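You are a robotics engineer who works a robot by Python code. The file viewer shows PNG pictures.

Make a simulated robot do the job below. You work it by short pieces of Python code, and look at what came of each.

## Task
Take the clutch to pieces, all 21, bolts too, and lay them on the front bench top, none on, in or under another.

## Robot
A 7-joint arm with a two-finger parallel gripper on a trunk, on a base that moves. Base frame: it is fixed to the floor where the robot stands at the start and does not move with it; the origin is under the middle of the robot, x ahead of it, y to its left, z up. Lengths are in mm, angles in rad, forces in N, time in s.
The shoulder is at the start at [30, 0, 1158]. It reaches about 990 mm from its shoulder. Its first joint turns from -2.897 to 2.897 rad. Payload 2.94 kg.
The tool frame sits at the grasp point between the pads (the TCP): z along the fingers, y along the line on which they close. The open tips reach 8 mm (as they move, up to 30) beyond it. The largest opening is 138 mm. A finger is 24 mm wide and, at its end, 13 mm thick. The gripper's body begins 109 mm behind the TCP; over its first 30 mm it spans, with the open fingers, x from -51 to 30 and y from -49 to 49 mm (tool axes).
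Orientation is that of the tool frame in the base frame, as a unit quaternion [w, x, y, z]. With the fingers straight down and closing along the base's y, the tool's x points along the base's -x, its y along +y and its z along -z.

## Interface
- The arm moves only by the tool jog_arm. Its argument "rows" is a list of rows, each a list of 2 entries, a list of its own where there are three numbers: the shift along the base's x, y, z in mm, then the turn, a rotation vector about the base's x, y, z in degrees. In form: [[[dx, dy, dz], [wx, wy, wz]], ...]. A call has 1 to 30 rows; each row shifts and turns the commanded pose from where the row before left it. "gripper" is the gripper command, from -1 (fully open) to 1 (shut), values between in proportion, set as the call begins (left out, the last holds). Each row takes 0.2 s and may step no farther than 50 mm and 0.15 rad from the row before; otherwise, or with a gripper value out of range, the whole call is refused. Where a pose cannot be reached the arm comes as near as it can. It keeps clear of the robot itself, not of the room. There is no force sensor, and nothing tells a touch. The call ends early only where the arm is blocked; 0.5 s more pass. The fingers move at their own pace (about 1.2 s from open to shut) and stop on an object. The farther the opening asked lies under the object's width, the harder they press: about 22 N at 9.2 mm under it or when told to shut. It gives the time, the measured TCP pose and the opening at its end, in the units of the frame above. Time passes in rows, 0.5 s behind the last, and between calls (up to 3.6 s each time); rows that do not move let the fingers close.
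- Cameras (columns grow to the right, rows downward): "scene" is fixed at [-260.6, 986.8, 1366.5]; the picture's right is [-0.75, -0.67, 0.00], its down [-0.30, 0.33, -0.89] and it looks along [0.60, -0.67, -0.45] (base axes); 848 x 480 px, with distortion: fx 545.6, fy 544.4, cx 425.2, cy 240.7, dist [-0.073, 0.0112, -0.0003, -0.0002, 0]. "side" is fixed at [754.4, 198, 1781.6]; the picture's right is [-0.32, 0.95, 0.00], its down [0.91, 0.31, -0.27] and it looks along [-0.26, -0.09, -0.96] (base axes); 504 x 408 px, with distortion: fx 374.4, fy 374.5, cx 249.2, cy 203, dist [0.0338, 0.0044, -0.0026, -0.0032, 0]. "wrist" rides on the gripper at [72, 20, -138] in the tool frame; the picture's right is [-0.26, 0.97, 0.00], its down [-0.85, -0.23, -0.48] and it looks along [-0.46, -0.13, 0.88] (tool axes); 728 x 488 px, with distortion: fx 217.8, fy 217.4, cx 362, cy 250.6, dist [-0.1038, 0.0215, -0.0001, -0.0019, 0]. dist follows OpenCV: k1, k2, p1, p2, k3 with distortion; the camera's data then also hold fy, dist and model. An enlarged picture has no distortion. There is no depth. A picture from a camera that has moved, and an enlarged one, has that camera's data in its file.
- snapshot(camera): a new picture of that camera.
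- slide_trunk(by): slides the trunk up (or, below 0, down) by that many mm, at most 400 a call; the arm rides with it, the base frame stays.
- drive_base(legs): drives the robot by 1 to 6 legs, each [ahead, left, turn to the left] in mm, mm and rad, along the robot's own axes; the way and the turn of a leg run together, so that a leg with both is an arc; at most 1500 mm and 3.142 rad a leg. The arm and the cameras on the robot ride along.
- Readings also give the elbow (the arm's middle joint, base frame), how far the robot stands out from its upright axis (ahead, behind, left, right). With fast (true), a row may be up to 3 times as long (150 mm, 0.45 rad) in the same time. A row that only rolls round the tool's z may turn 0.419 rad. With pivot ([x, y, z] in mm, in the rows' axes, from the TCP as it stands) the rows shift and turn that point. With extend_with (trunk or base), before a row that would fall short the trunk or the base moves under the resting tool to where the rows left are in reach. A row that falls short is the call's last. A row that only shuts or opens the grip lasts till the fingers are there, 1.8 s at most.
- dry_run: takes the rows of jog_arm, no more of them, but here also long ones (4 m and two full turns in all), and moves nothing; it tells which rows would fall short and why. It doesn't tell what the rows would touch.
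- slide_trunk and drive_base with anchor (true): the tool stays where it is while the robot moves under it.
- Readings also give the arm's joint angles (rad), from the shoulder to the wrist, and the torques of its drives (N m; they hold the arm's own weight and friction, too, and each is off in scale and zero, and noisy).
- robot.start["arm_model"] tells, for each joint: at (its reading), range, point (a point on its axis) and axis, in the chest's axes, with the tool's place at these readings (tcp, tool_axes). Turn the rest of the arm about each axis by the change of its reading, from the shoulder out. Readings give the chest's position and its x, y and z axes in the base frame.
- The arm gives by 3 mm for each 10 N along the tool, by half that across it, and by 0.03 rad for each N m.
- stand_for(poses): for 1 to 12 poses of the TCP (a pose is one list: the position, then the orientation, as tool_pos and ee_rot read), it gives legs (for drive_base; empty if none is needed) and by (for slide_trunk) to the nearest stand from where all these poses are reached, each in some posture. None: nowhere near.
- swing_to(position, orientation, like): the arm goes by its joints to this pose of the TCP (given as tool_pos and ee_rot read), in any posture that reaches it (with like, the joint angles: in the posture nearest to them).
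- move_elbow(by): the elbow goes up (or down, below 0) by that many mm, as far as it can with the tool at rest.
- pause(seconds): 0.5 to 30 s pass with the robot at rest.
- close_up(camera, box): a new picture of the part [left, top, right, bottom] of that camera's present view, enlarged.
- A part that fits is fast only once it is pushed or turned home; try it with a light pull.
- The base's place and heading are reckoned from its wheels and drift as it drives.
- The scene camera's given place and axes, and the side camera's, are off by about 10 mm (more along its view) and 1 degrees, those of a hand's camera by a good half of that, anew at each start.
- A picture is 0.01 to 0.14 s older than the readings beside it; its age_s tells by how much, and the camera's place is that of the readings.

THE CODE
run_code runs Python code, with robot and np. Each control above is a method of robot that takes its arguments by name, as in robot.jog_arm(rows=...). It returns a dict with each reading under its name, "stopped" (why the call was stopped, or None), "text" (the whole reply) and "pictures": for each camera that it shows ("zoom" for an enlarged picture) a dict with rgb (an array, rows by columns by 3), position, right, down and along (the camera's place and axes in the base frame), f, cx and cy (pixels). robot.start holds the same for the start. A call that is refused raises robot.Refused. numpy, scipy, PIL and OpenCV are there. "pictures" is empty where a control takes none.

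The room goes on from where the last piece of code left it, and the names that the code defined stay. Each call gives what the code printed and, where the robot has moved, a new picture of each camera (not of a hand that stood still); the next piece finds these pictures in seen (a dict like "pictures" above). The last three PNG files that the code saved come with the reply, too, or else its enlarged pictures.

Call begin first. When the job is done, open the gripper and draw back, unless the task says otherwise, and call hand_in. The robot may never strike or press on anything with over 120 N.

Request:
begin()

```text
The code runs in /workdir/runs/start0.
t: 0.0
tool_pos: [343.0, -89.1, 1188.3]
ee_rot: [0.0, 0.001, 1.0, 0.0]
width: 138.0
joint angles: [-0.157, -0.171, -0.384, 1.99, -0.065, 1.311, -0.206]
joint torques: [0.18, -7.28, 0.36, -8.12, 0.0, 0.04, 0.05]
elbow: [2.9, -19.0, 1517.7]
trunk travel left (down, up): [-378.0, 76.0]
robot x, y, heading: [-0.5, -2.3, -0.003]
stands out: [393.0, 283.0, 283.0, 283.0]
chest position: [-0.7, 0.3, 1158.1]
chest axes: [[1.0, 0.0, 0.0], [0.0, 1.0, 0.0], [0.0, 0.0, 1.0]]
at 0 s; pictures: scene, wrist, side
```

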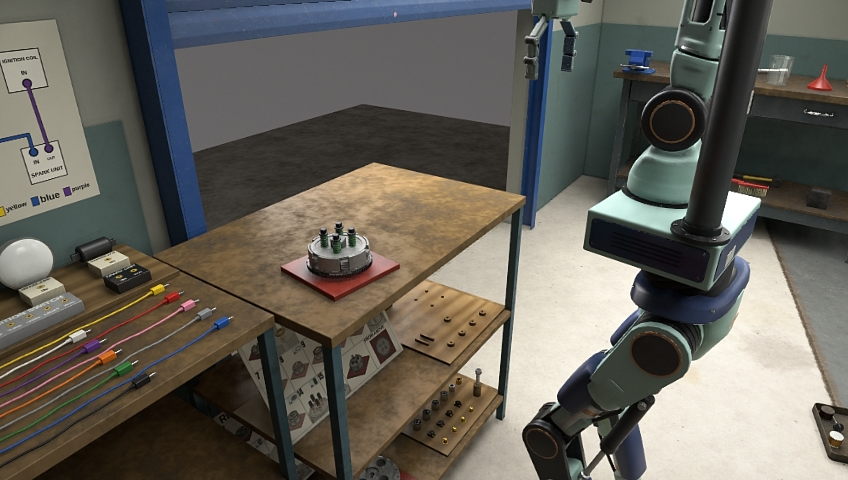

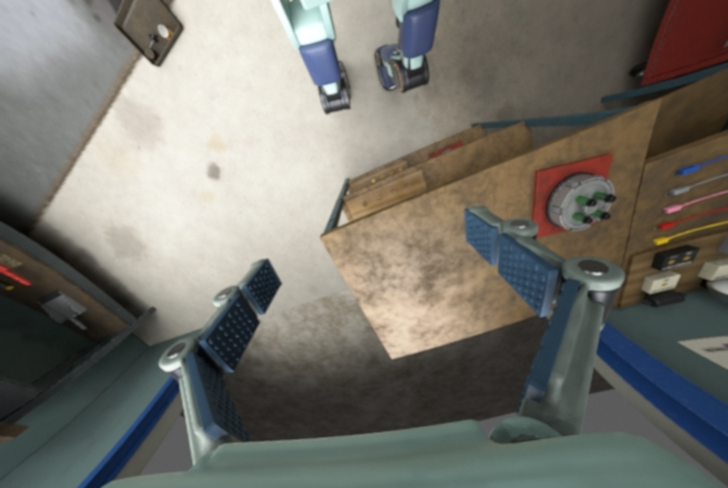

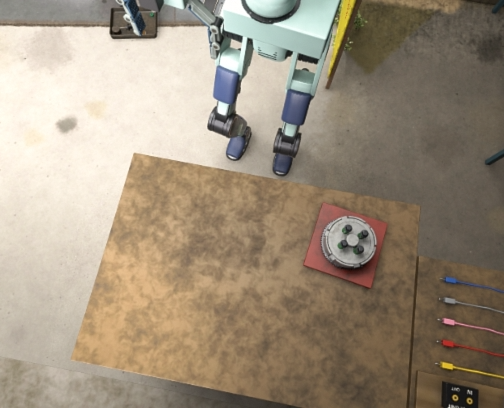

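```python
print(robot.start.keys())
for k,v in robot.start.items():
    if k not in('pictures','text'): print(k,v)
for k,v in robot.start['pictures'].items(): print(k,{a:b for a,b in v.items() if a!='rgb'})
r=robot.close_up(camera='scene',box=[270,200,410,310])
r=robot.close_up(camera='side',box=[295,195,400,295])
r=robot.close_up(camera='scene',box=[230,270,520,480])
```

```text
dict_keys(['stopped', 'text', 't', 'tool_pos', 'ee_rot', 'width', 'joint angles', 'joint torques', 'elbow', 'trunk travel left (down, up)', 'robot x, y, heading', 'stands out', 'chest position', 'chest axes', 'pictures', 'arm_model'])
stopped None
t 0.0
tool_pos [343.0, -89.1, 1188.3]
ee_rot [0.0, 0.001, 1.0, 0.0]
width 138.0
joint angles [-0.157, -0.171, -0.384, 1.99, -0.065, 1.311, -0.206]
joint torques [0.18, -7.28, 0.36, -8.12, 0.0, 0.04, 0.05]
elbow [2.9, -19.0, 1517.7]
trunk travel left (down, up) [-378.0, 76.0]
robot x, y, heading [-0.5, -2.3, -0.003]
stands out [393.0, 283.0, 283.0, 283.0]
chest position [-0.7, 0.3, 1158.1]
chest axes [[1.0, 0.0, 0.0], [0.0, 1.0, 0.0], [0.0, 0.0, 1.0]]
arm_model {'at': [-0.15778, -0.17122, -0.38467, 1.98968, -0.06493, 1.31127, -0.20525], 'range': [[-2.86234, 2.86234], [-1.46608, 2.05949], [-2.56563, 2.56563], [0.03491, 2.56563], [-2.86234, 2.86234], [-2.00713, 2.00713], [-3.00197, 3.00197]], 'point': [[30.0, 0.0, -140.0], [30.0, 0.0, 0.0], [11.8, -2.9, 106.4], [2.3, -17.4, 360.1], [116.4, -43.4, 364.4], [341.6, -90.2, 303.4], [341.7, -90.1, 233.4]], 'axis': [[0.0, 0.0, -1.0], [-0.1572, 0.9876, 0.0], [-0.1682, -0.0268, 0.9854], [0.2195, 0.9735, 0.0639], [0.9464, -0.1965, -0.2565], [0.2036, 0.979, 0.0012], [0.0004, 0.0012, -1.0]], 'slides': [False, False, False, False, False, False, False], 'tcp': [341.8, -89.9, 31.4], 'tool_axes': [[-1.0, -0.0002, -0.0004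], [-0.0002, 1.0, 0.0012], [0.0004, 0.0012, -1.0]]}
scene {'position': array([-260.6,  986.8, 1366.5]), 'right': array([-0.7455, -0.6665,  0.    ]), 'down': array([-0.2976,  0.3329, -0.8948]), 'along': array([ 0.5964, -0.6671, -0.4465]), 'f': 545.6, 'cx': 425.2, 'cy': 240.7, 'fy': 544.4, 'dist': array([-0.073 ,  0.0112, -0.0003, -0.0002,  0.    ]), 'model': 'radial', 'age_s': 0.103}
wrist {'position': array([ 268.8,  -70.6, 1328.2]), 'right': array([0.2619, 0.9651, 0.001 ]), 'down': array([ 0.8482, -0.2307,  0.4767]), 'along': array([ 0.4603, -0.124 , -0.8791]), 'f': 217.8, 'cx': 362.0, 'cy': 250.6, 'fy': 217.4, 'dist': array([-1.038e-01,  2.150e-02, -1.000e-04, -1.900e-03,  0.000e+00]), 'model': 'radial', 'age_s': 0.107}
side {'position': array([ 754.4,  198. , 1781.6]), 'right': array([-0.3206,  0.9472,  0.    ]), 'down': array([ 0.9116,  0.3085, -0.2718]), 'along': array([-0.2575, -0.0871, -0.9623]), 'f': 374.4, 'cx': 249.2, 'cy': 203.0, 'fy': 374.5, 'dist': array([ 0.0338,  0.0044, -0.0026, -0.0032,  0.    ]), 'model': 'radial', 'age_s': 0.12}
at 0 s; pictures: 002_zoom.png, 003_zoom.png, 004_zoom.png
```

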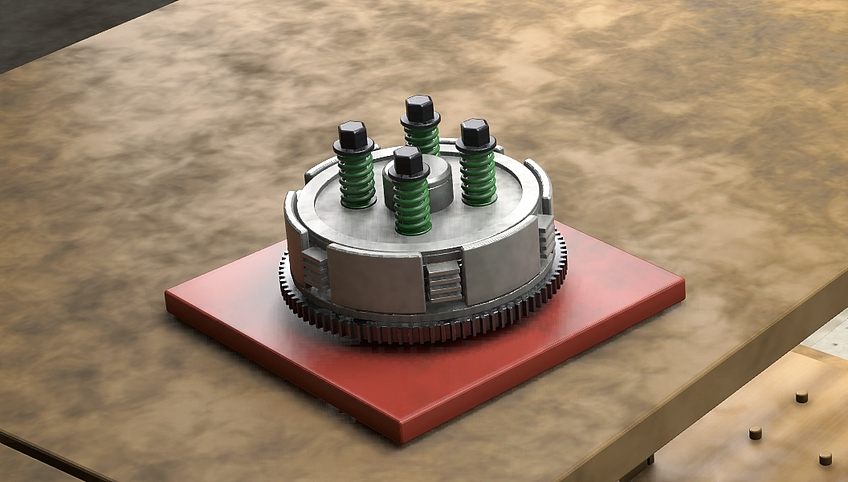

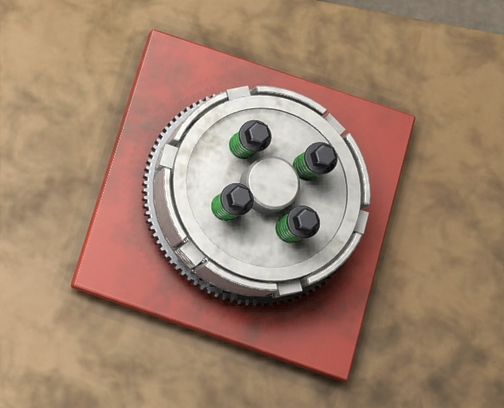

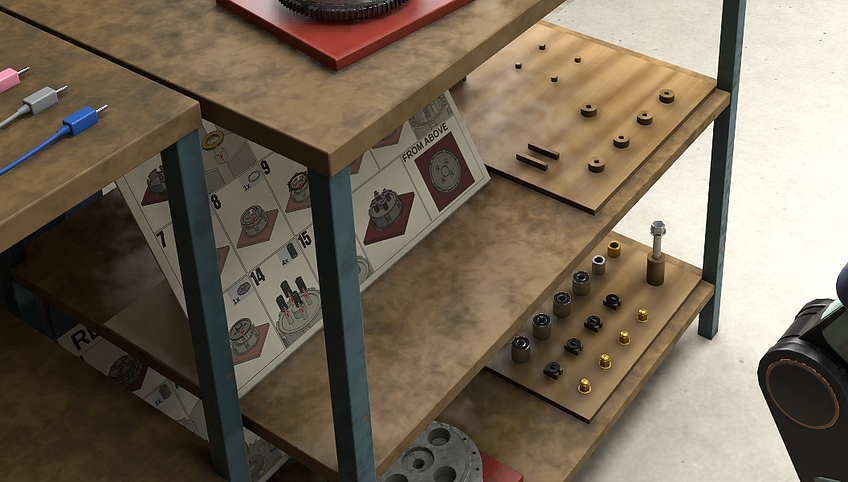

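```python
from PIL import Image
def zoom(cam,box,name=None,scale=1):
    r=robot.close_up(camera=cam,box=box)
    p=r['pictures']['zoom']
    if name:
        im=Image.fromarray(p['rgb'])
        if scale!=1: im=im.resize((int(im.width*scale),int(im.height*scale)),Image.LANCZOS)
        im.save(name)
    return p
p=zoom('scene',[265,310,345,390],'a.png',1.5)
p=zoom('scene',[285,370,365,450],'b.png',1.5)
p=zoom('scene',[330,300,410,390],'c.png',1.5)
print({a:b for a,b in p.items() if a!='rgb'},p['rgb'].shape)
```

```text
{'position': array([-260.6,  986.8, 1366.5]), 'right': array([-0.7455, -0.6665,  0.    ]), 'down': array([-0.2976,  0.3329, -0.8948]), 'along': array([ 0.5964, -0.6671, -0.4465]), 'f': 2878.1, 'cx': 717.0, 'cy': -313.9, 'age_s': 0.103} (482, 848, 3)
at 0 s; pictures: a.png, b.png, c.png
```

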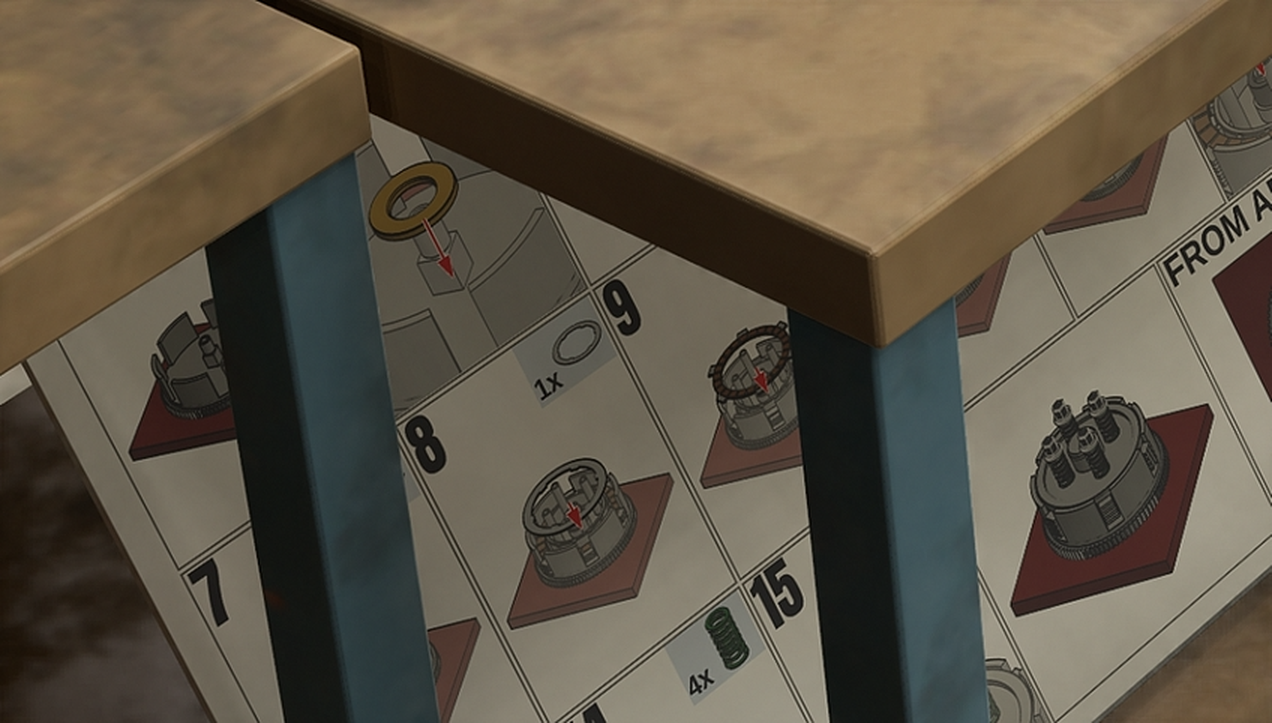

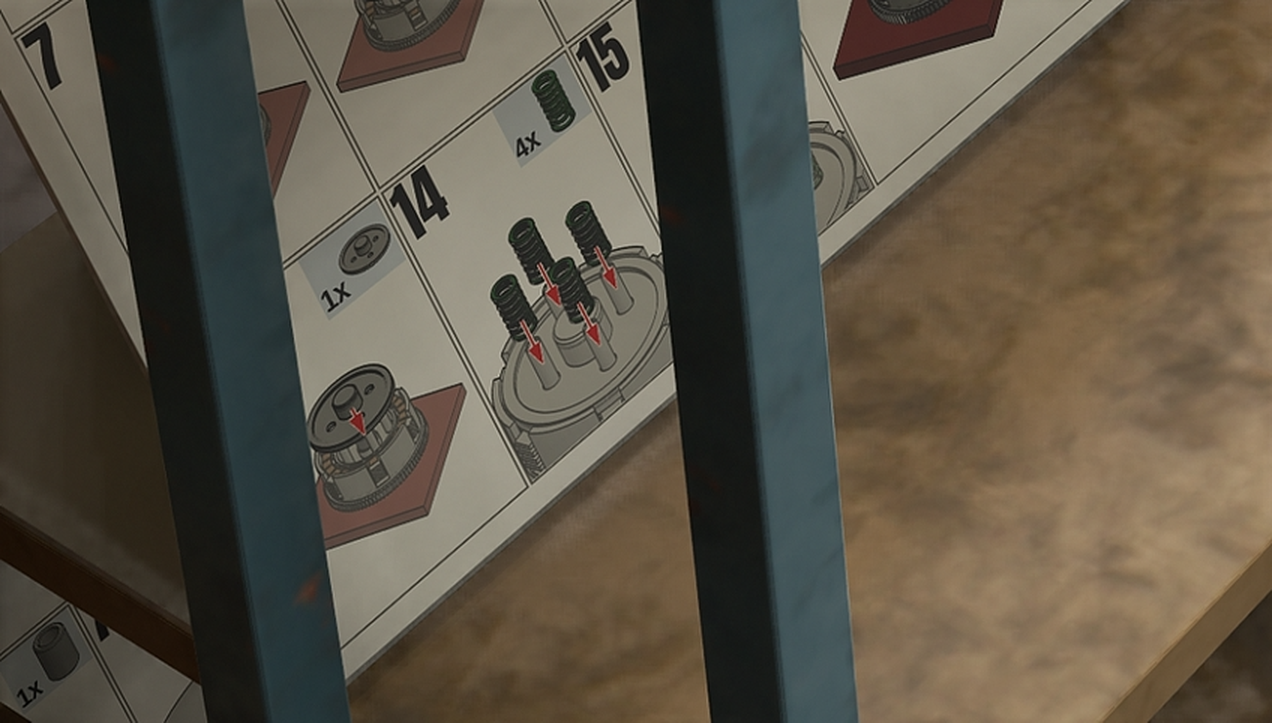

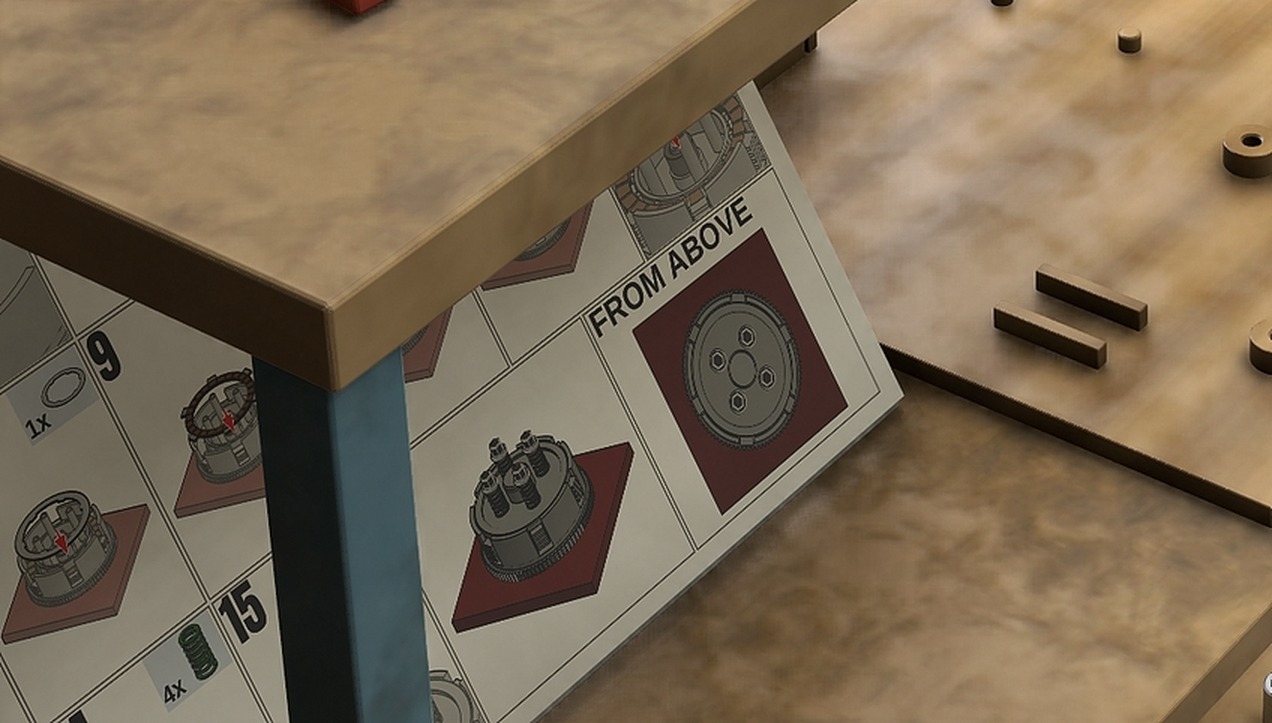

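```python
import cv2
from scipy.spatial.transform import Rotation as Rot
np.set_printoptions(precision=2,suppress=True,linewidth=150)
def ray(p,u,v):
    if 'dist' in p and p.get('dist') is not None:
        K=np.array([[p['f'],0,p['cx']],[0,p.get('fy',p['f']),p['cy']],[0,0,1.]])
        x,y=cv2.undistortPointsIter(np.array([[[u,v]]],float),K,np.array(p['dist'],float),None,None,(3,100,1e-9))[0,0]
    else:
        x=(u-p['cx'])/p['f']; y=(v-p['cy'])/p.get('fy',p['f'])
    d=x*np.array(p['right'])+y*np.array(p['down'])+np.array(p['along'])
    return np.array(p['position'],float),d/np.linalg.norm(d)
def onz(p,u,v,z):
    o,d=ray(p,u,v); return o+d*(z-o[2])/d[2]
def tri(obs):
    A=np.zeros((3,3));b=np.zeros(3);rs=[]
    for p,u,v in obs:
        o,d=ray(p,u,v);M=np.eye(3)-np.outer(d,d);A+=M;b+=M@o;rs.append((o,M))
    X=np.linalg.solve(A,b)
    return X,[round(float(np.linalg.norm(M@(X-o))),2) for o,M in rs]
def proj(p,X):
    X=np.atleast_2d(X)-np.array(p['position'])
    z=X@np.array(p['along']);x=X@np.array(p['right'])/z;y=X@np.array(p['down'])/z
    if 'dist' in p and p.get('dist') is not None:
        k1,k2,p1,p2,k3=p['dist'];r2=x*x+y*y;f=1+k1*r2+k2*r2*r2+k3*r2**3
        x,y=x*f+2*p1*x*y+p2*(r2+2*x*x),y*f+p1*(r2+2*y*y)+2*p2*x*y
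    return np.stack([p['f']*x+p['cx'],p.get('fy',p['f'])*y+p['cy']],1)
S0=robot.start['pictures']
sc,sd,wr=S0['scene'],S0['side'],S0['wrist']
print(tri([(sc,526,197),(sd,134,153),(wr,321,236)]))
print(tri([(sc,374,163),(sd,73,359),(wr,391,358)]))
print(tri([(sc,333,339),(sd,420,205),(wr,662,98)]))
print('red',tri([(sc,400,266),(sd,323,203),(wr,536,171)]))
print('red',tri([(sc,334,295),(sd,387,222),(wr,612,154)]))
print('red',tri([(sc,281,267),(sd,371,287)]))
print('knob',tri([(sc,338.5,237),(sd,353,241)]))
```

```text
(array([ 463.92, -237.3 ,  809.21]), [4.23, 4.08, 6.13])
(array([ 994.35, -159.34,  815.47]), [11.94, 1.16, 12.36])
(array([348.03, 546.52, 822.39]), [8.56, 10.0, 11.1])
red (array([431.04, 299.66, 826.59]), [7.01, 5.49, 7.43])
red (array([430.77, 470.26, 837.9 ]), [6.19, 6.64, 8.69])
red (array([605.  , 465.7 , 824.83]), [4.13, 4.13])
knob (array([521.69, 379.99, 888.37]), [6.03, 6.03])
at 0 s; pictures: none, as the robot has not moved
```

```python
print(onz(sd,328,88,0),onz(sd,345,20,0),onz(sd,490,162,0))
print(onz(wr,634,72,0),onz(wr,603,100,0))
p=zoom('side',[200,0,504,200],'a.png',2)
p=zoom('wrist',[400,0,728,220],'b.png',1.5)
```

```text
[-467.33  233.52    0.  ] [-914.69  207.9    -0.  ] [-313.81 1121.      0.  ]
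[ 308.72 1408.65    0.  ] [ 395.33 1293.5     0.  ]
at 0 s; pictures: a.png, b.png
```

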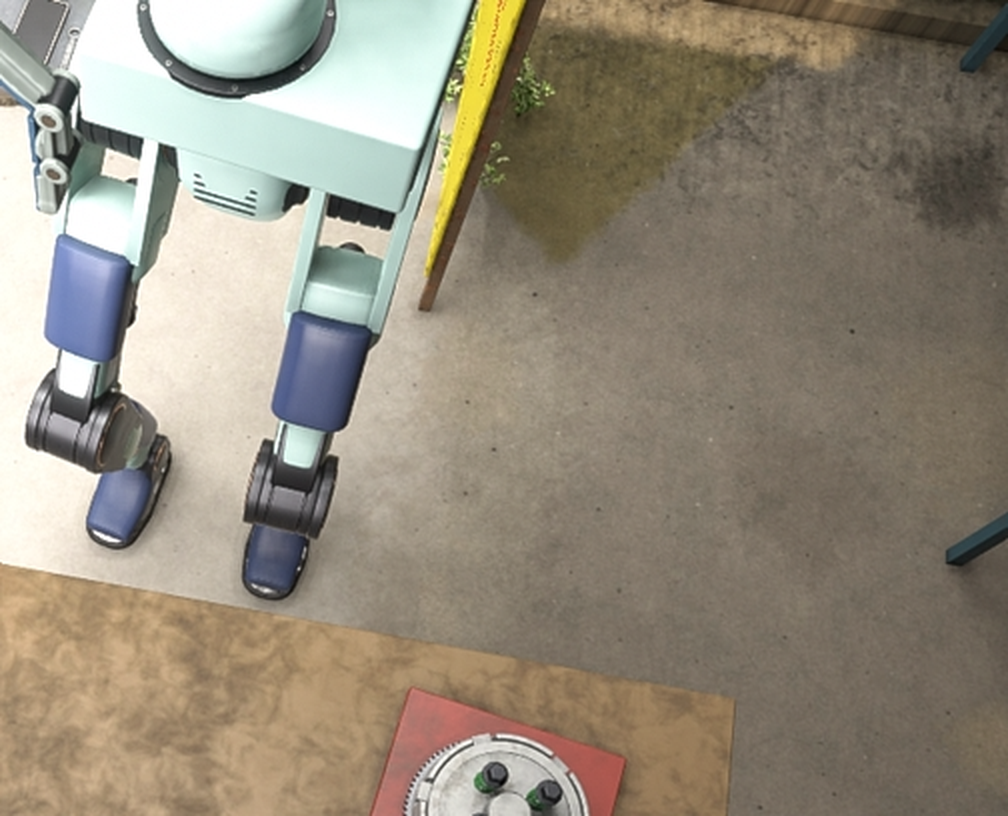

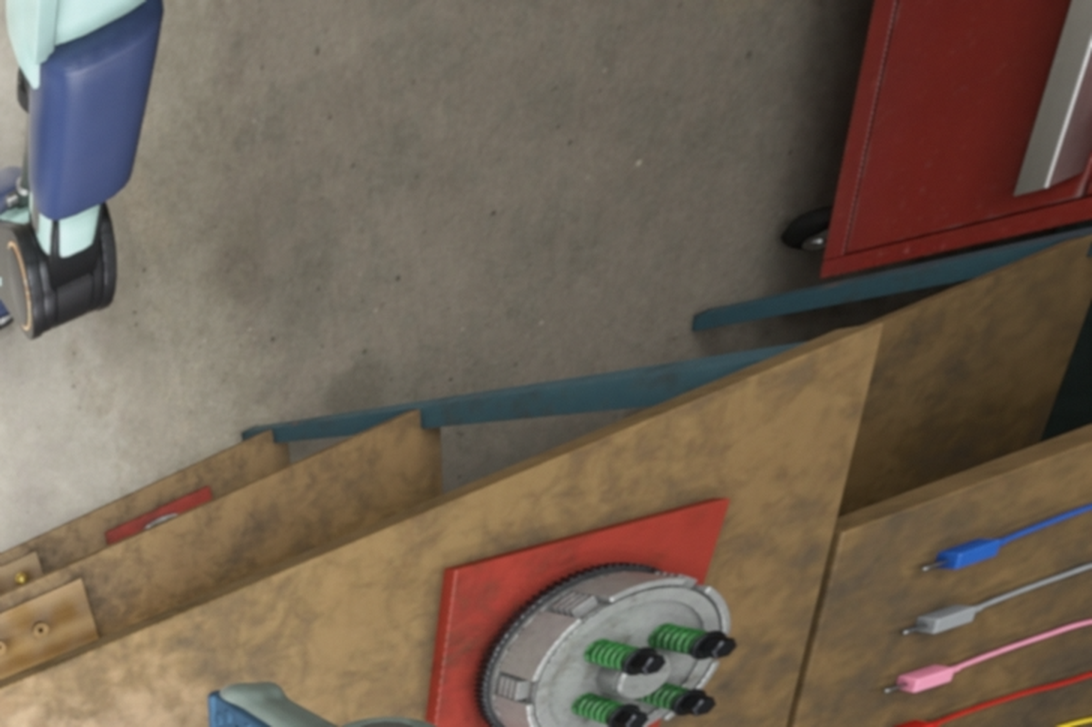

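```python
def q2R(q): return Rot.from_quat([q[1],q[2],q[3],q[0]])
def R2q(R):
    x,y,z,w=R.as_quat(); return [float(w),float(x),float(y),float(z)]
ST=dict(robot.start)
def upd(r):
    global ST
    ST=r
    if r.get('stopped'): print('STOPPED:',r['stopped'])
    return r
def pos(): return np.array(ST['tool_pos'],float)
def rot(): return q2R(ST['ee_rot'])
RD=q2R([0,0,1,0])
def Rz(a): return Rot.from_euler('z',a,degrees=True)
def Ry(a): return Rot.from_euler('y',a,degrees=True)
def Rx(a): return Rot.from_euler('x',a,degrees=True)
def mkrows(p0,R0,p1,R1,step=40,astep=7.5):
    d=np.array(p1,float)-p0; w=(R1*R0.inv()).as_rotvec(degrees=True)
    n=max(1,int(np.ceil(np.linalg.norm(d)/step)),int(np.ceil(np.linalg.norm(w)/astep)))
    return [[(d/n).tolist(),(w/n).tolist()] for _ in range(n)]
def stat():
    print('t',ST['t'],'pos',pos(),'rel rot',(rot()*RD.inv()).as_rotvec(degrees=True),'w',ST['width'],'q',ST['joint angles'],'elbow',ST['elbow'])
Rv=Ry(-65)*RD
print(Rv.as_matrix())
rows=mkrows(pos(),rot(),[260,360,1100],RD)+mkrows(np.array([260,360,1100.]),RD,[250,390,780],Rv)
r=robot.dry_run(rows=rows);print(r['text'])
```

```text
[[-0.42  0.    0.91]
 [ 0.    1.    0.  ]
 [-0.91  0.   -0.42]]
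would fall short: row 12, 13, 14, 15, 16, 17, 18, 19, 20, 21 (row 12: joint 1 at its end (1 is at the shoulder); short by 40.0 mm and 0.017 rad; another posture of the arm reaches the last pose; with extend_with the robot looks for a place from which the rows are in reach)
at 0 s; pictures: scene, wrist, side
```

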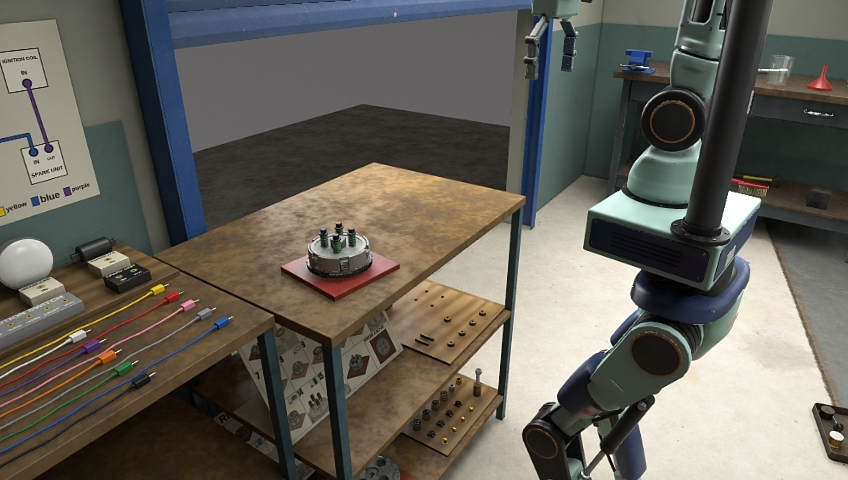

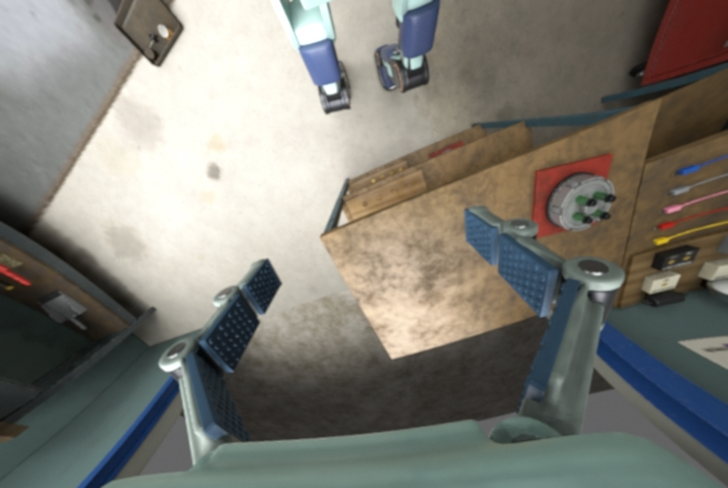

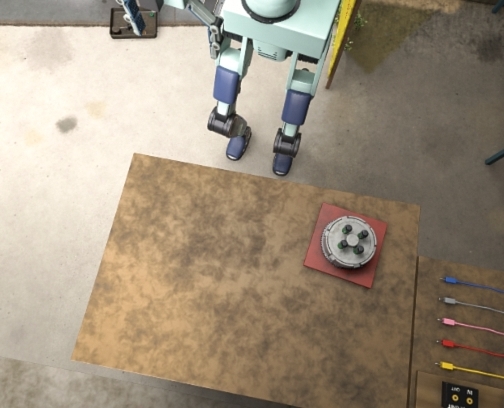

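```python
r=upd(robot.drive_base(legs=[[0,0,0.150],[75,120,0]]));print(r['text'])
```

```text
t: 2.4
tool_pos: [406.0, 89.4, 1190.6]
ee_rot: [-0.001, -0.076, 0.997, 0.001]
width: 138.0
joint angles: [-0.157, -0.171, -0.384, 1.99, -0.065, 1.311, -0.206]
joint torques: [0.31, -7.8, 0.27, -7.95, 0.09, -0.07, 0.0]
elbow: [59.5, 109.2, 1518.1]
trunk travel left (down, up): [-378.0, 76.0]
robot x, y, heading: [55.2, 124.8, 0.151]
stands out: [393.0, 283.0, 283.0, 283.0]
chest position: [54.6, 125.8, 1157.9]
chest axes: [[0.9883, 0.1527, 0.0002], [-0.1527, 0.9883, 0.0002], [-0.0001, -0.0002, 1.0]]
at 2 s; pictures: scene, wrist, side
```

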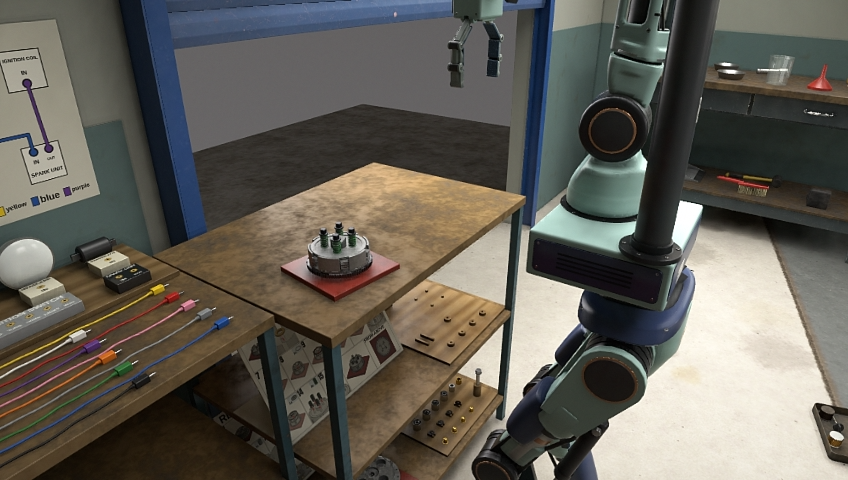

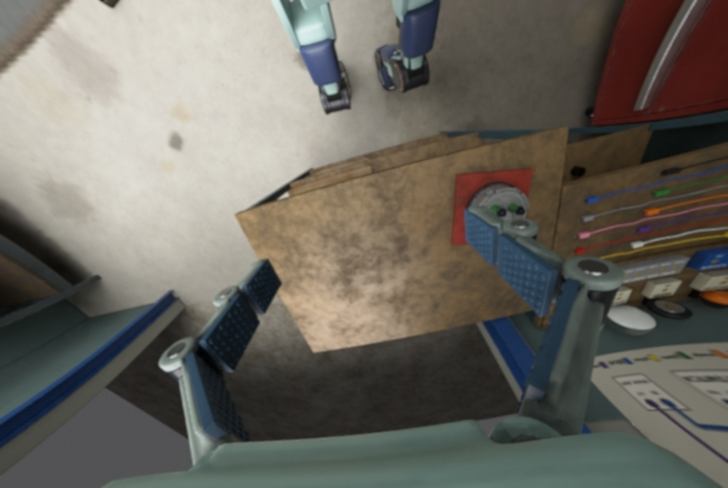

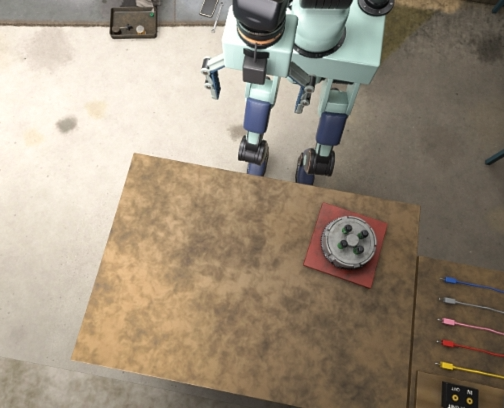

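```python
def RY(yaw): return Rz(yaw)*RD
def jog(rows,**kw):
    for i in range(0,len(rows),30):
        r=upd(robot.jog_arm(rows=rows[i:i+30],**kw))
        if r.get('stopped'): break
    return r
rows=mkrows(pos(),rot(),[540,380,1030],RY(8.5))
r=robot.dry_run(rows=rows);print(r['text'])
if 'fall short' not in r['text'] or 'no row' in r['text'].lower():
    r=jog(rows);print(r['text']);stat()
```

```text
every row is in reach
t: 4.7
tool_pos: [541.1, 379.6, 1027.0]
ee_rot: [-0.001, -0.076, 0.997, -0.001]
width: 138.0
joint angles: [-0.433, 0.513, -0.115, 1.616, 0.065, 1.019, 0.298]
joint torques: [0.49, -21.42, -0.29, -7.55, 0.08, -0.01, 0.0]
elbow: [258.2, 243.1, 1455.3]
joints allow a turn about the tool's z of: [3.316, -4.014]
trunk travel left (down, up): [-378.0, 76.0]
robot x, y, heading: [55.4, 125.2, 0.151]
stands out: [570.0, 283.0, 283.0, 283.0]
chest position: [54.6, 126.1, 1157.9]
chest axes: [[0.9883, 0.1527, 0.0004], [-0.1527, 0.9883, 0.0003], [-0.0003, -0.0003, 1.0]]
t 4.7 pos [ 541.1  379.6 1027. ] rel rot [-0.11  0.11  8.72] w 138.0 q [-0.433, 0.513, -0.115, 1.616, 0.065, 1.019, 0.298] elbow [258.2, 243.1, 1455.3]
at 5 s; pictures: scene, wrist, side
```

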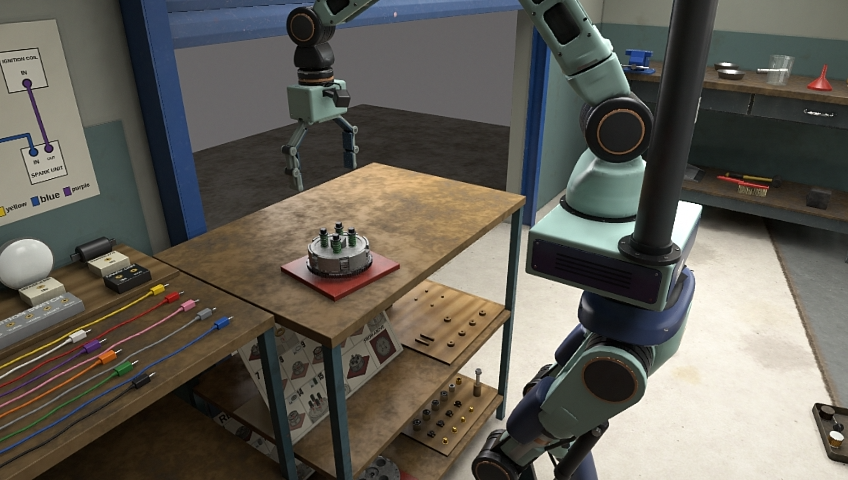

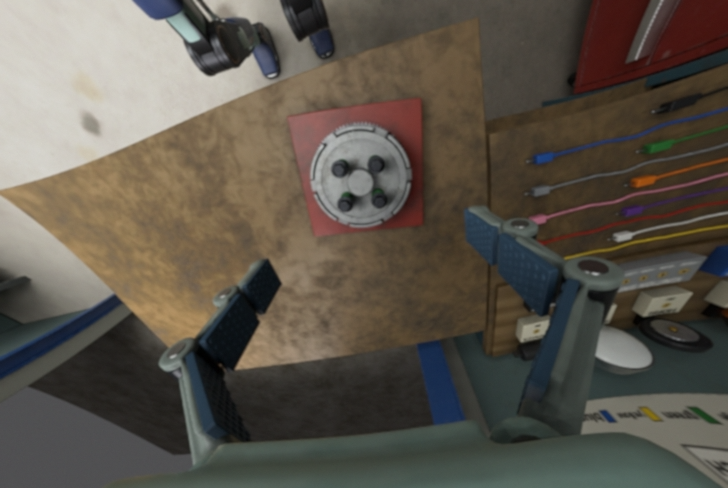

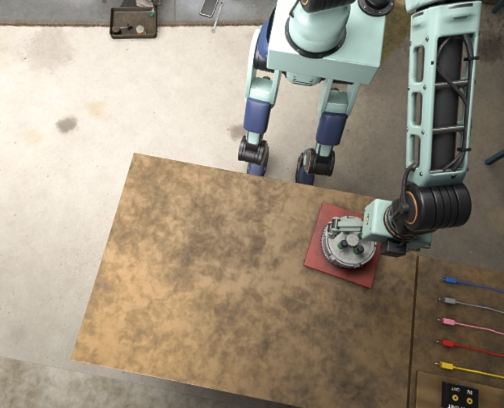

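```python
def wz(X,half,name=None,cam='wrist',scale=1):
    """zoom around a 3D point, half = half-size in mm"""
    s=upd2(robot.snapshot(camera=cam))['pictures'][cam]
    u,v=proj(s,X)[0]; dist=np.linalg.norm(np.array(X)-s['position'])
    h=half*s['f']/dist; H,W=s['rgb'].shape[:2]
    box=[max(0,u-h*W/H),max(0,v-h),min(W,u+h*W/H),min(H,v+h)]
    p=zoom(cam,[float(round(b,1)) for b in box],name,scale)
    p['tcp']=pos();p['R']=rot();p['q']=ST['joint angles'];p['full']=s
    return p
def upd2(r):
    global ST
    ST=dict(ST);ST.update({k:v for k,v in r.items() if v is not None})
    return r
def go(p,R,step=40,astep=7.5,**kw):
    rows=mkrows(pos(),rot(),p,R,step,astep)
    return jog(rows,**kw)
def roll(deg,step=20,**kw):
    n=max(1,int(np.ceil(abs(deg)/step)))
    ax=-rot().as_matrix()[:,2]
    return jog([[[0,0,0],(ax*deg/n).tolist()]]*n,**kw)
V=[]
C0=np.array([522,380,890.])
p=wz(C0,85,'v0.png');V.append(p)
print({a:b for a,b in p.items() if a not in('rgb','full')},p['rgb'].shape)
def camtool(p):
    s=p['full'];Rm=p['R'].as_matrix()
    return Rm.T@(s['position']-p['tcp']),Rm.T@s['right'],Rm.T@s['along']
print(camtool(p))
go([530,380,975],RY(8.5));stat()
p=wz(C0,85,'v1.png');V.append(p);print(camtool(p))
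roll(90);stat()
p=wz(C0,85,'v2.png');V.append(p);print(camtool(p))
```

```text
{'position': array([ 466.1,  388.6, 1166.6]), 'right': array([ 0.11,  0.99, -0.  ]), 'down': array([ 0.88, -0.1 ,  0.47]), 'along': array([ 0.47, -0.05, -0.88]), 'f': 756.9, 'cx': 367.6, 'cy': 482.5, 'age_s': 0.09, 'tcp': array([ 541.1,  379.6, 1027. ]), 'R': Rotation.from_matrix(array([[-0.99, -0.15, -0.  ],
                            [-0.15,  0.99, -0.  ],
                            [ 0.  , -0.  , -1.  ]])), 'q': [-0.433, 0.513, -0.115, 1.616, 0.065, 1.019, 0.298]} (485, 728, 3)
(array([  73.07,   20.01, -139.48]), array([-0.26,  0.97, -0.  ]), array([-0.46, -0.12,  0.88]))
t 5.5 pos [528.1 378.8 975.9] rel rot [0.   0.   8.26] w 138.0 q [-0.438, 0.557, -0.106, 1.712, 0.075, 0.876, 0.309] elbow [267.5, 249.8, 1445.5]
(array([  73.52,   20.48, -139.  ]), array([-0.26,  0.96, -0.  ]), array([-0.46, -0.12,  0.88]))
t 6.9 pos [528.2 379.9 977.1] rel rot [-0.   -0.   98.51] w 138.0 q [-0.161, 0.567, 0.264, 1.712, -0.182, 0.887, -1.068] elbow [294.6, 208.6, 1448.1]
(array([  72.79,   21.01, -138.5 ]), array([-0.26,  0.96,  0.  ]), array([-0.46, -0.13,  0.88]))
at 7 s; pictures: scene, wrist, side, v0.png, v1.png, v2.png
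```

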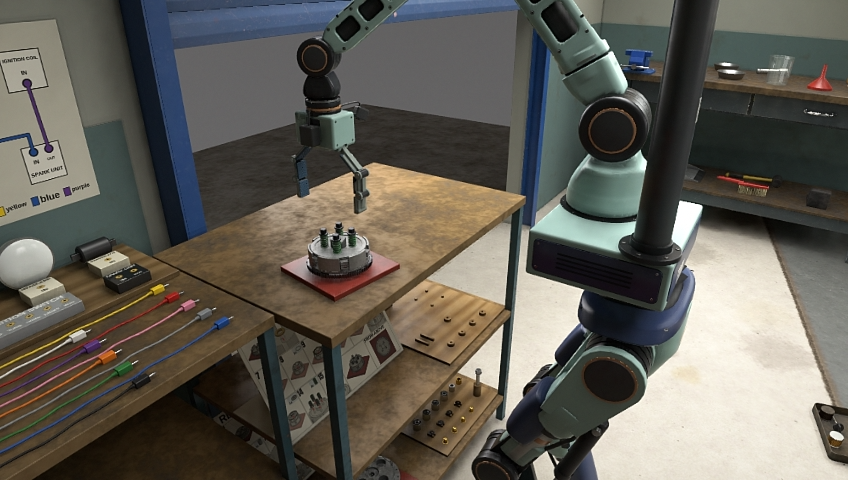

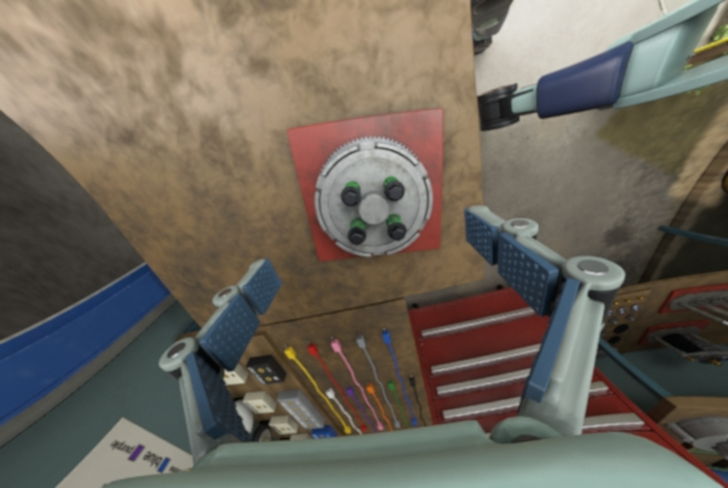

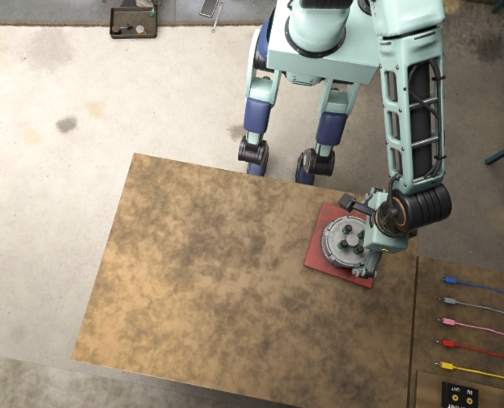

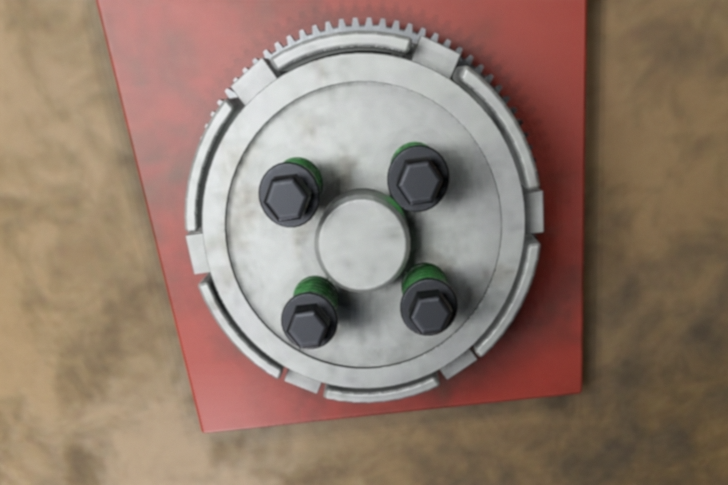

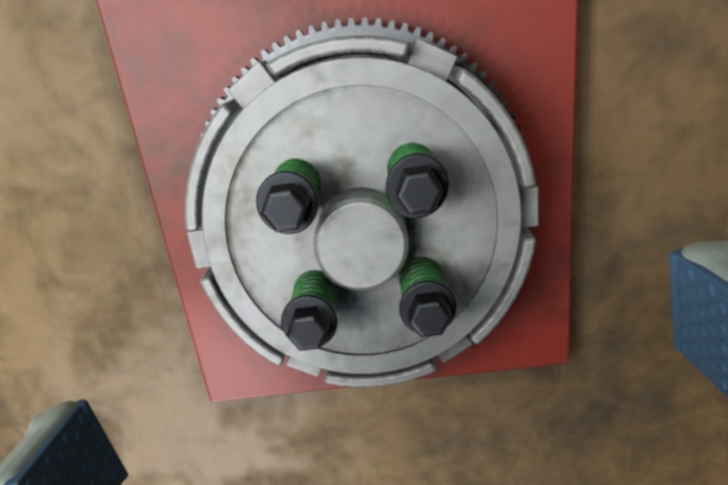

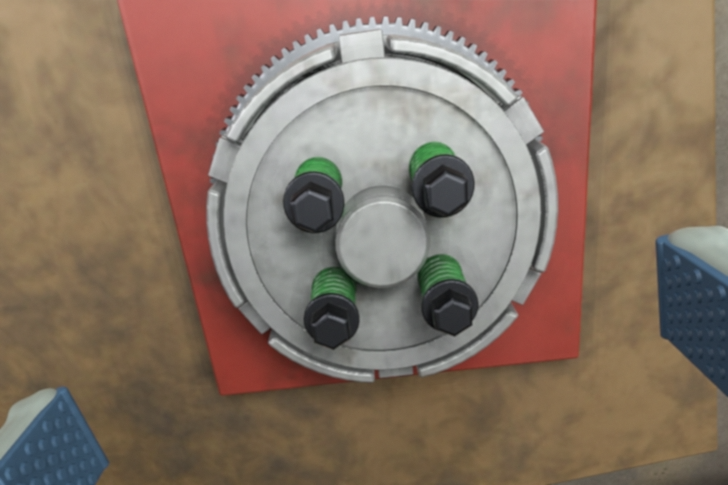

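```python
CMD={'p':np.array([528.5,379.5,976.5]),'R':RY(98.5)}
LOG=[]
def jog(rows,**kw):
    for i in range(0,len(rows),30):
        rr=rows[i:i+30]
        r=upd(robot.jog_arm(rows=rr,**kw))
        for d,w in rr:
            CMD['p']=CMD['p']+np.array(d);CMD['R']=Rot.from_rotvec(w,degrees=True)*CMD['R']
        LOG.append((CMD['p'].copy(),CMD['R'],pos(),rot(),r['joint angles'],r['joint torques'],r['width']))
        if r.get('stopped'):
            print(r['text']); raise RuntimeError('stopped')
    return r
def go(p,R=None,step=40,astep=7.5,**kw):
    if R is None: R=CMD['R']
    return jog(mkrows(CMD['p'],CMD['R'],p,R,step,astep),**kw)
def roll(deg,step=20,**kw):
    n=max(1,int(np.ceil(abs(deg)/step)))
    ax=-CMD['R'].as_matrix()[:,2]
    return jog([[[0,0,0],(ax*deg/n).tolist()]]*n,**kw)
def yaw_of(R): 
    m=R.as_matrix(); return np.degrees(np.arctan2(-m[1,0],-m[0,0]))
def stat():
    print('t',ST['t'],'cmd',CMD['p'],'yaw %.1f'%yaw_of(CMD['R']),'err',pos()-CMD['p'],(rot()*CMD['R'].inv()).as_rotvec(degrees=True),'w',ST['width'],'q',ST['joint angles'],'tq',ST['joint torques'])
def view(X,half,name):
    p=wz(X,half,name);p['cmd']=CMD['p'].copy();p['cmdR']=CMD['R'];return p
def camtcp(p):
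    s=p['full'];return s['position']-p['R'].apply([72.5,20.5,-138.5])
roll(90);stat()
p=view(C0,85,'v3.png');V.append(p);print(camtool(p),camtcp(p)-CMD['p'])
roll(-270);stat()
p=view(C0,85,'v4.png');V.append(p);print(camtool(p),camtcp(p)-CMD['p'])
roll(90);go([470,380,975]);stat()
p=view(C0,85,'v5.png');V.append(p);print(camtool(p),camtcp(p)-CMD['p'])
```

```text
t 8.5 cmd [528.5 379.5 976.5] yaw -171.5 err [-0.6  0.9  0.7] [-0.02  0.23 -0.24] w 138.0 q [0.084, 0.634, 0.604, 1.709, -0.429, 0.939, -2.445] tq [0.14, -21.1, 2.61, -6.29, 0.04, -0.07, 0.1]
(array([  71.85,   19.77, -138.09]), array([-0.26,  0.97, -0.  ]), array([-0.46, -0.12,  0.88])) [-1.35  1.53  0.3 ]
t 11.8 cmd [528.5 379.5 976.5] yaw -81.5 err [-0.2  1.   0.7] [-0.06 -0.25 -0.55] w 138.0 q [-0.721, 0.602, -0.485, 1.71, 0.337, 0.911, 1.686] tq [0.49, -20.87, -2.02, -6.76, -0.06, -0.1, 0.01]
(array([  71.48,   19.88, -137.84]), array([-0.26,  0.97,  0.  ]), array([-0.46, -0.13,  0.88])) [-0.67 -0.09  0.04]
t 14.1 cmd [470. 380. 975.] yaw 8.5 err [ 0.2  1.2 -0.9] [ 0.16 -0.56 -0.24] w 138.0 q [-0.511, 0.442, -0.106, 1.911, 0.059, 0.78, 0.38] tq [0.55, -18.42, -0.24, -6.65, 0.07, 0.11, 0.0]
(array([  72.87,   19.55, -140.22]), array([-0.26,  0.97, -0.  ]), array([-0.46, -0.12,  0.88])) [-0.05  0.21  0.81]
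at 14 s; pictures: scene, wrist, side, v3.png, v4.png, v5.png
```

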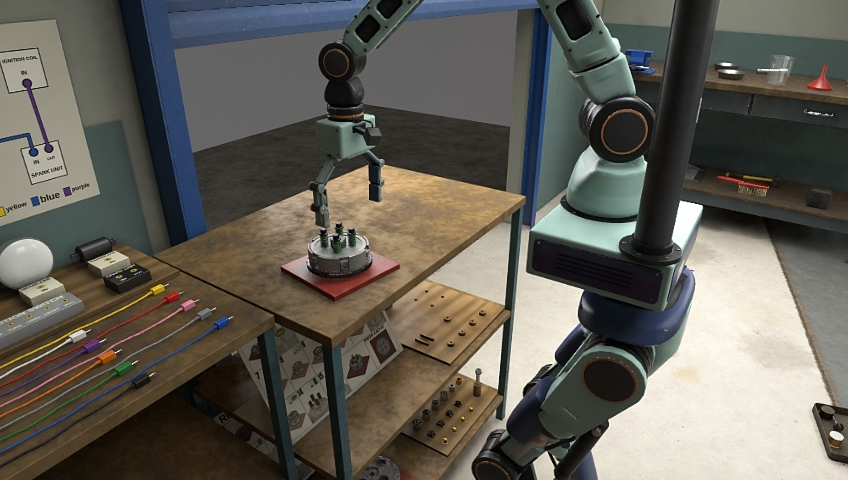

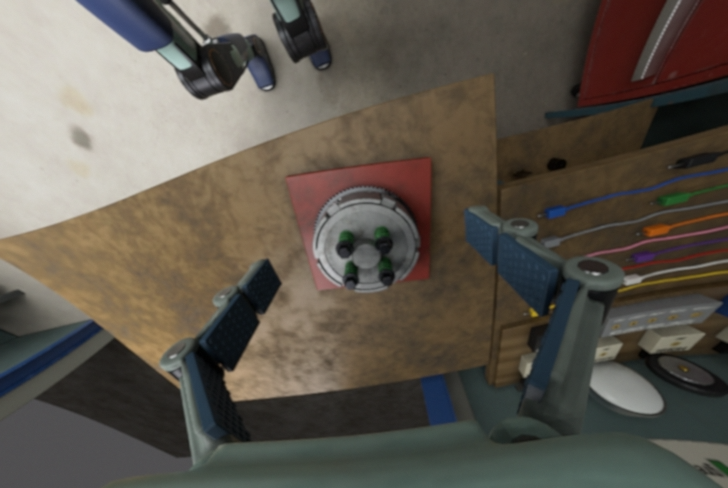

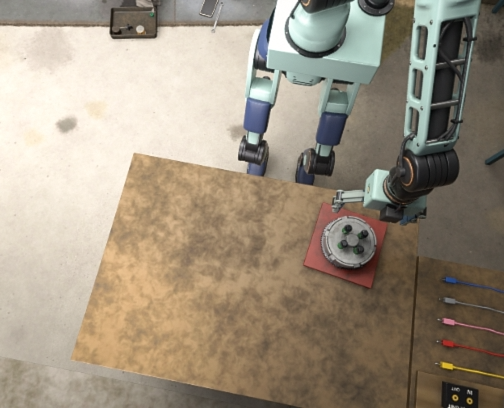

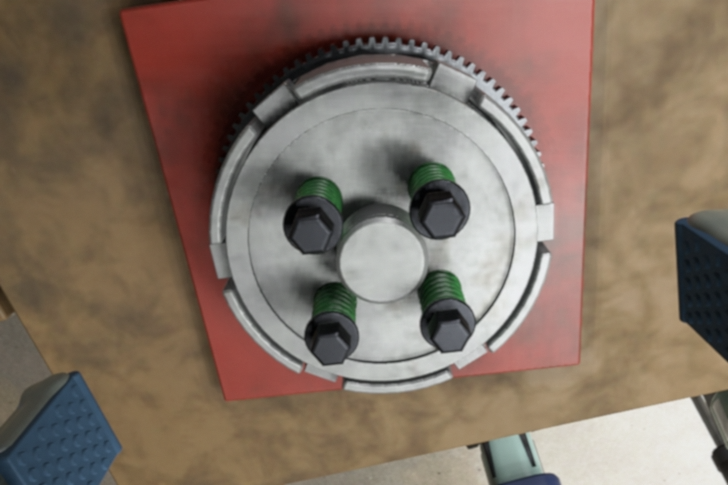

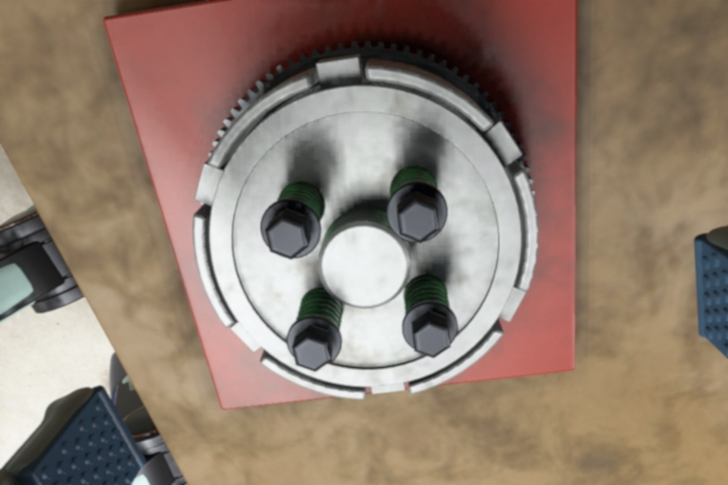

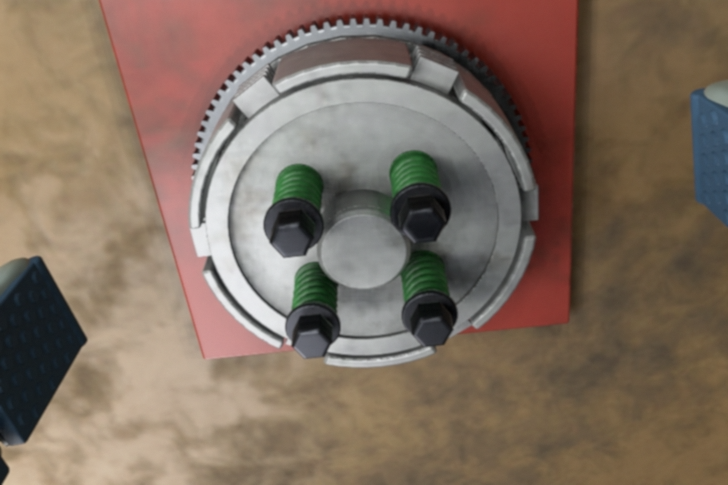

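```python
from scipy.optimize import least_squares
OBS=[dict(A=(285,198),B=(418,181),C=(430,312),D=(307,327),K=(362,245),FR=(202,432),FL=(582,392)),
dict(A=(285,210),B=(418,191),C=(430,317),D=(306,332),K=(362,246),FR=(210,401),FL=(568,362)),
dict(D=(312,211),A=(446,193),B=(453,317),C=(330,331),K=(381,244),FL=(222,395),NL=(579,357)),
dict(C=(311,236),D=(442,219),A=(451,336),B=(330,350),K=(382,262),NL=(226,401),NR=(579,364),FL=(121,12)),
dict(B=(288,238),C=(419,221),D=(433,340),A=(312,354),K=(363,265),NR=(222,409),FR=(574,369),NL=(104,17)),
dict(A=(290,241),B=(423,225),C=(433,332),D=(311,345),K=(363,252),FR=(204,358),FL=(568,322))]
names=['A','B','C','D','K','NR','NL','FL','FR']
def camR(p): return Rot.from_matrix(np.stack([p['right'],p['down'],p['along']],1))
Rtc0=Rot.concatenate([v['R'].inv()*camR(v) for v in V]).mean()
ctc0=np.mean([v['R'].inv().apply(v['position']-v['tcp']) for v in V],0)
print(ctc0,Rtc0.as_matrix().T)
for v in V: print((Rtc0.inv()*v['R'].inv()*camR(v)).as_rotvec(degrees=True), (camR(v)*Rtc0.inv()*RD.inv()).as_rotvec(degrees=True)[:2])
X0=np.array([tri([(V[i],*o[n]) for i,o in enumerate(OBS) if n in o])[0] for n in names])
def res(x):
    dc=x[:3];dr=x[3:6];X=x[6:6+27].reshape(9,3);dp=x[33:].reshape(-1,6);out=[]
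    for i,o in enumerate(OBS):
        v=V[i];Rc=camR(v);Rt=Rc*Rtc0.inv();t=v['position']-Rt.apply(ctc0)
        Rt=Rot.from_rotvec(dp[i,3:])*Rt;t=t+dp[i,:3]
        Rc=Rt*Rot.from_rotvec(dr)*Rtc0;c=t+Rt.apply(ctc0+dc)
        for n,(u,w) in o.items():
            Y=Rc.inv().apply(X[names.index(n)]-c)
            out+=[(v['f']*Y[0]/Y[2]+v['cx']-u)/1.0,(v['f']*Y[1]/Y[2]+v['cy']-w)/1.0]
    out+=list(dc/5)+list(dr/0.01)+list((dp[:,:3]/0.4).ravel())+list((dp[:,3:]/0.002).ravel())
    return np.array(out)
x0=np.r_[np.zeros(6),X0.ravel(),np.zeros(36)]
s=least_squares(res,x0,x_scale='jac')
print('dc',s.x[:3],'dr',np.degrees(s.x[3:6]),'rms',np.sqrt(np.mean(s.fun[:88]**2)))
for n,X in zip(names,s.x[6:33].reshape(9,3)):print(n,X)
dp=s.x[33:].reshape(-1,6);print(np.c_[dp[:,:3],np.degrees(dp[:,3:])])
cov=np.linalg.inv(s.jac.T@s.jac);print(np.sqrt(np.diag(cov))[:12]*np.r_[1,1,1,57,57,57,np.ones(6)])
```

```text
[  72.6    20.11 -138.86] [[-0.26  0.97 -0.  ]
 [-0.85 -0.23 -0.48]
 [-0.46 -0.12  0.88]]
[-0.04  0.02 -0.12] [-0.16  0.09]
[-0.09  0.02  0.1 ] [ 0.04 -0.1 ]
[-0.01 -0.12  0.02] [-0.08 -0.07]
[0.22 0.1  0.02] [-0.05 -0.2 ]
[-0.06 -0.07  0.02] [ 0.04 -0.23]
[-0.02  0.06 -0.03] [ 0.14 -0.6 ]
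dc [-6.86 -2.44 -0.51] dr [0.46 0.71 0.44] rms 0.6206226193748355
A [499.3  357.07 931.82]
B [499.1  396.02 931.62]
C [537.82 396.14 931.98]
D [538.01 357.26 932.11]
K [518.76 376.79 909.64]
NR [432.09 290.42 845.43]
NL [431.04 463.47 844.1 ]
FL [604.7  463.43 846.03]
FR [605.34 289.72 844.88]
[[-0.02  0.23 -0.33 -0.03  0.09 -0.07]
 [ 0.35 -0.08 -0.02  0.02  0.06  0.05]
 [ 0.36  0.1   0.13  0.02 -0.1  -0.04]
 [-0.27 -0.43  0.29  0.01  0.05  0.04]
 [-0.08  0.31  0.04 -0.03 -0.07  0.01]
 [-0.34 -0.14 -0.12  0.03 -0.01 -0.01]]
[0.94 0.64 4.98 0.11 0.21 0.36 0.33 0.31 5.07 0.31 0.29 5.07]
at 14 s; pictures: none, as the robot has not moved
```

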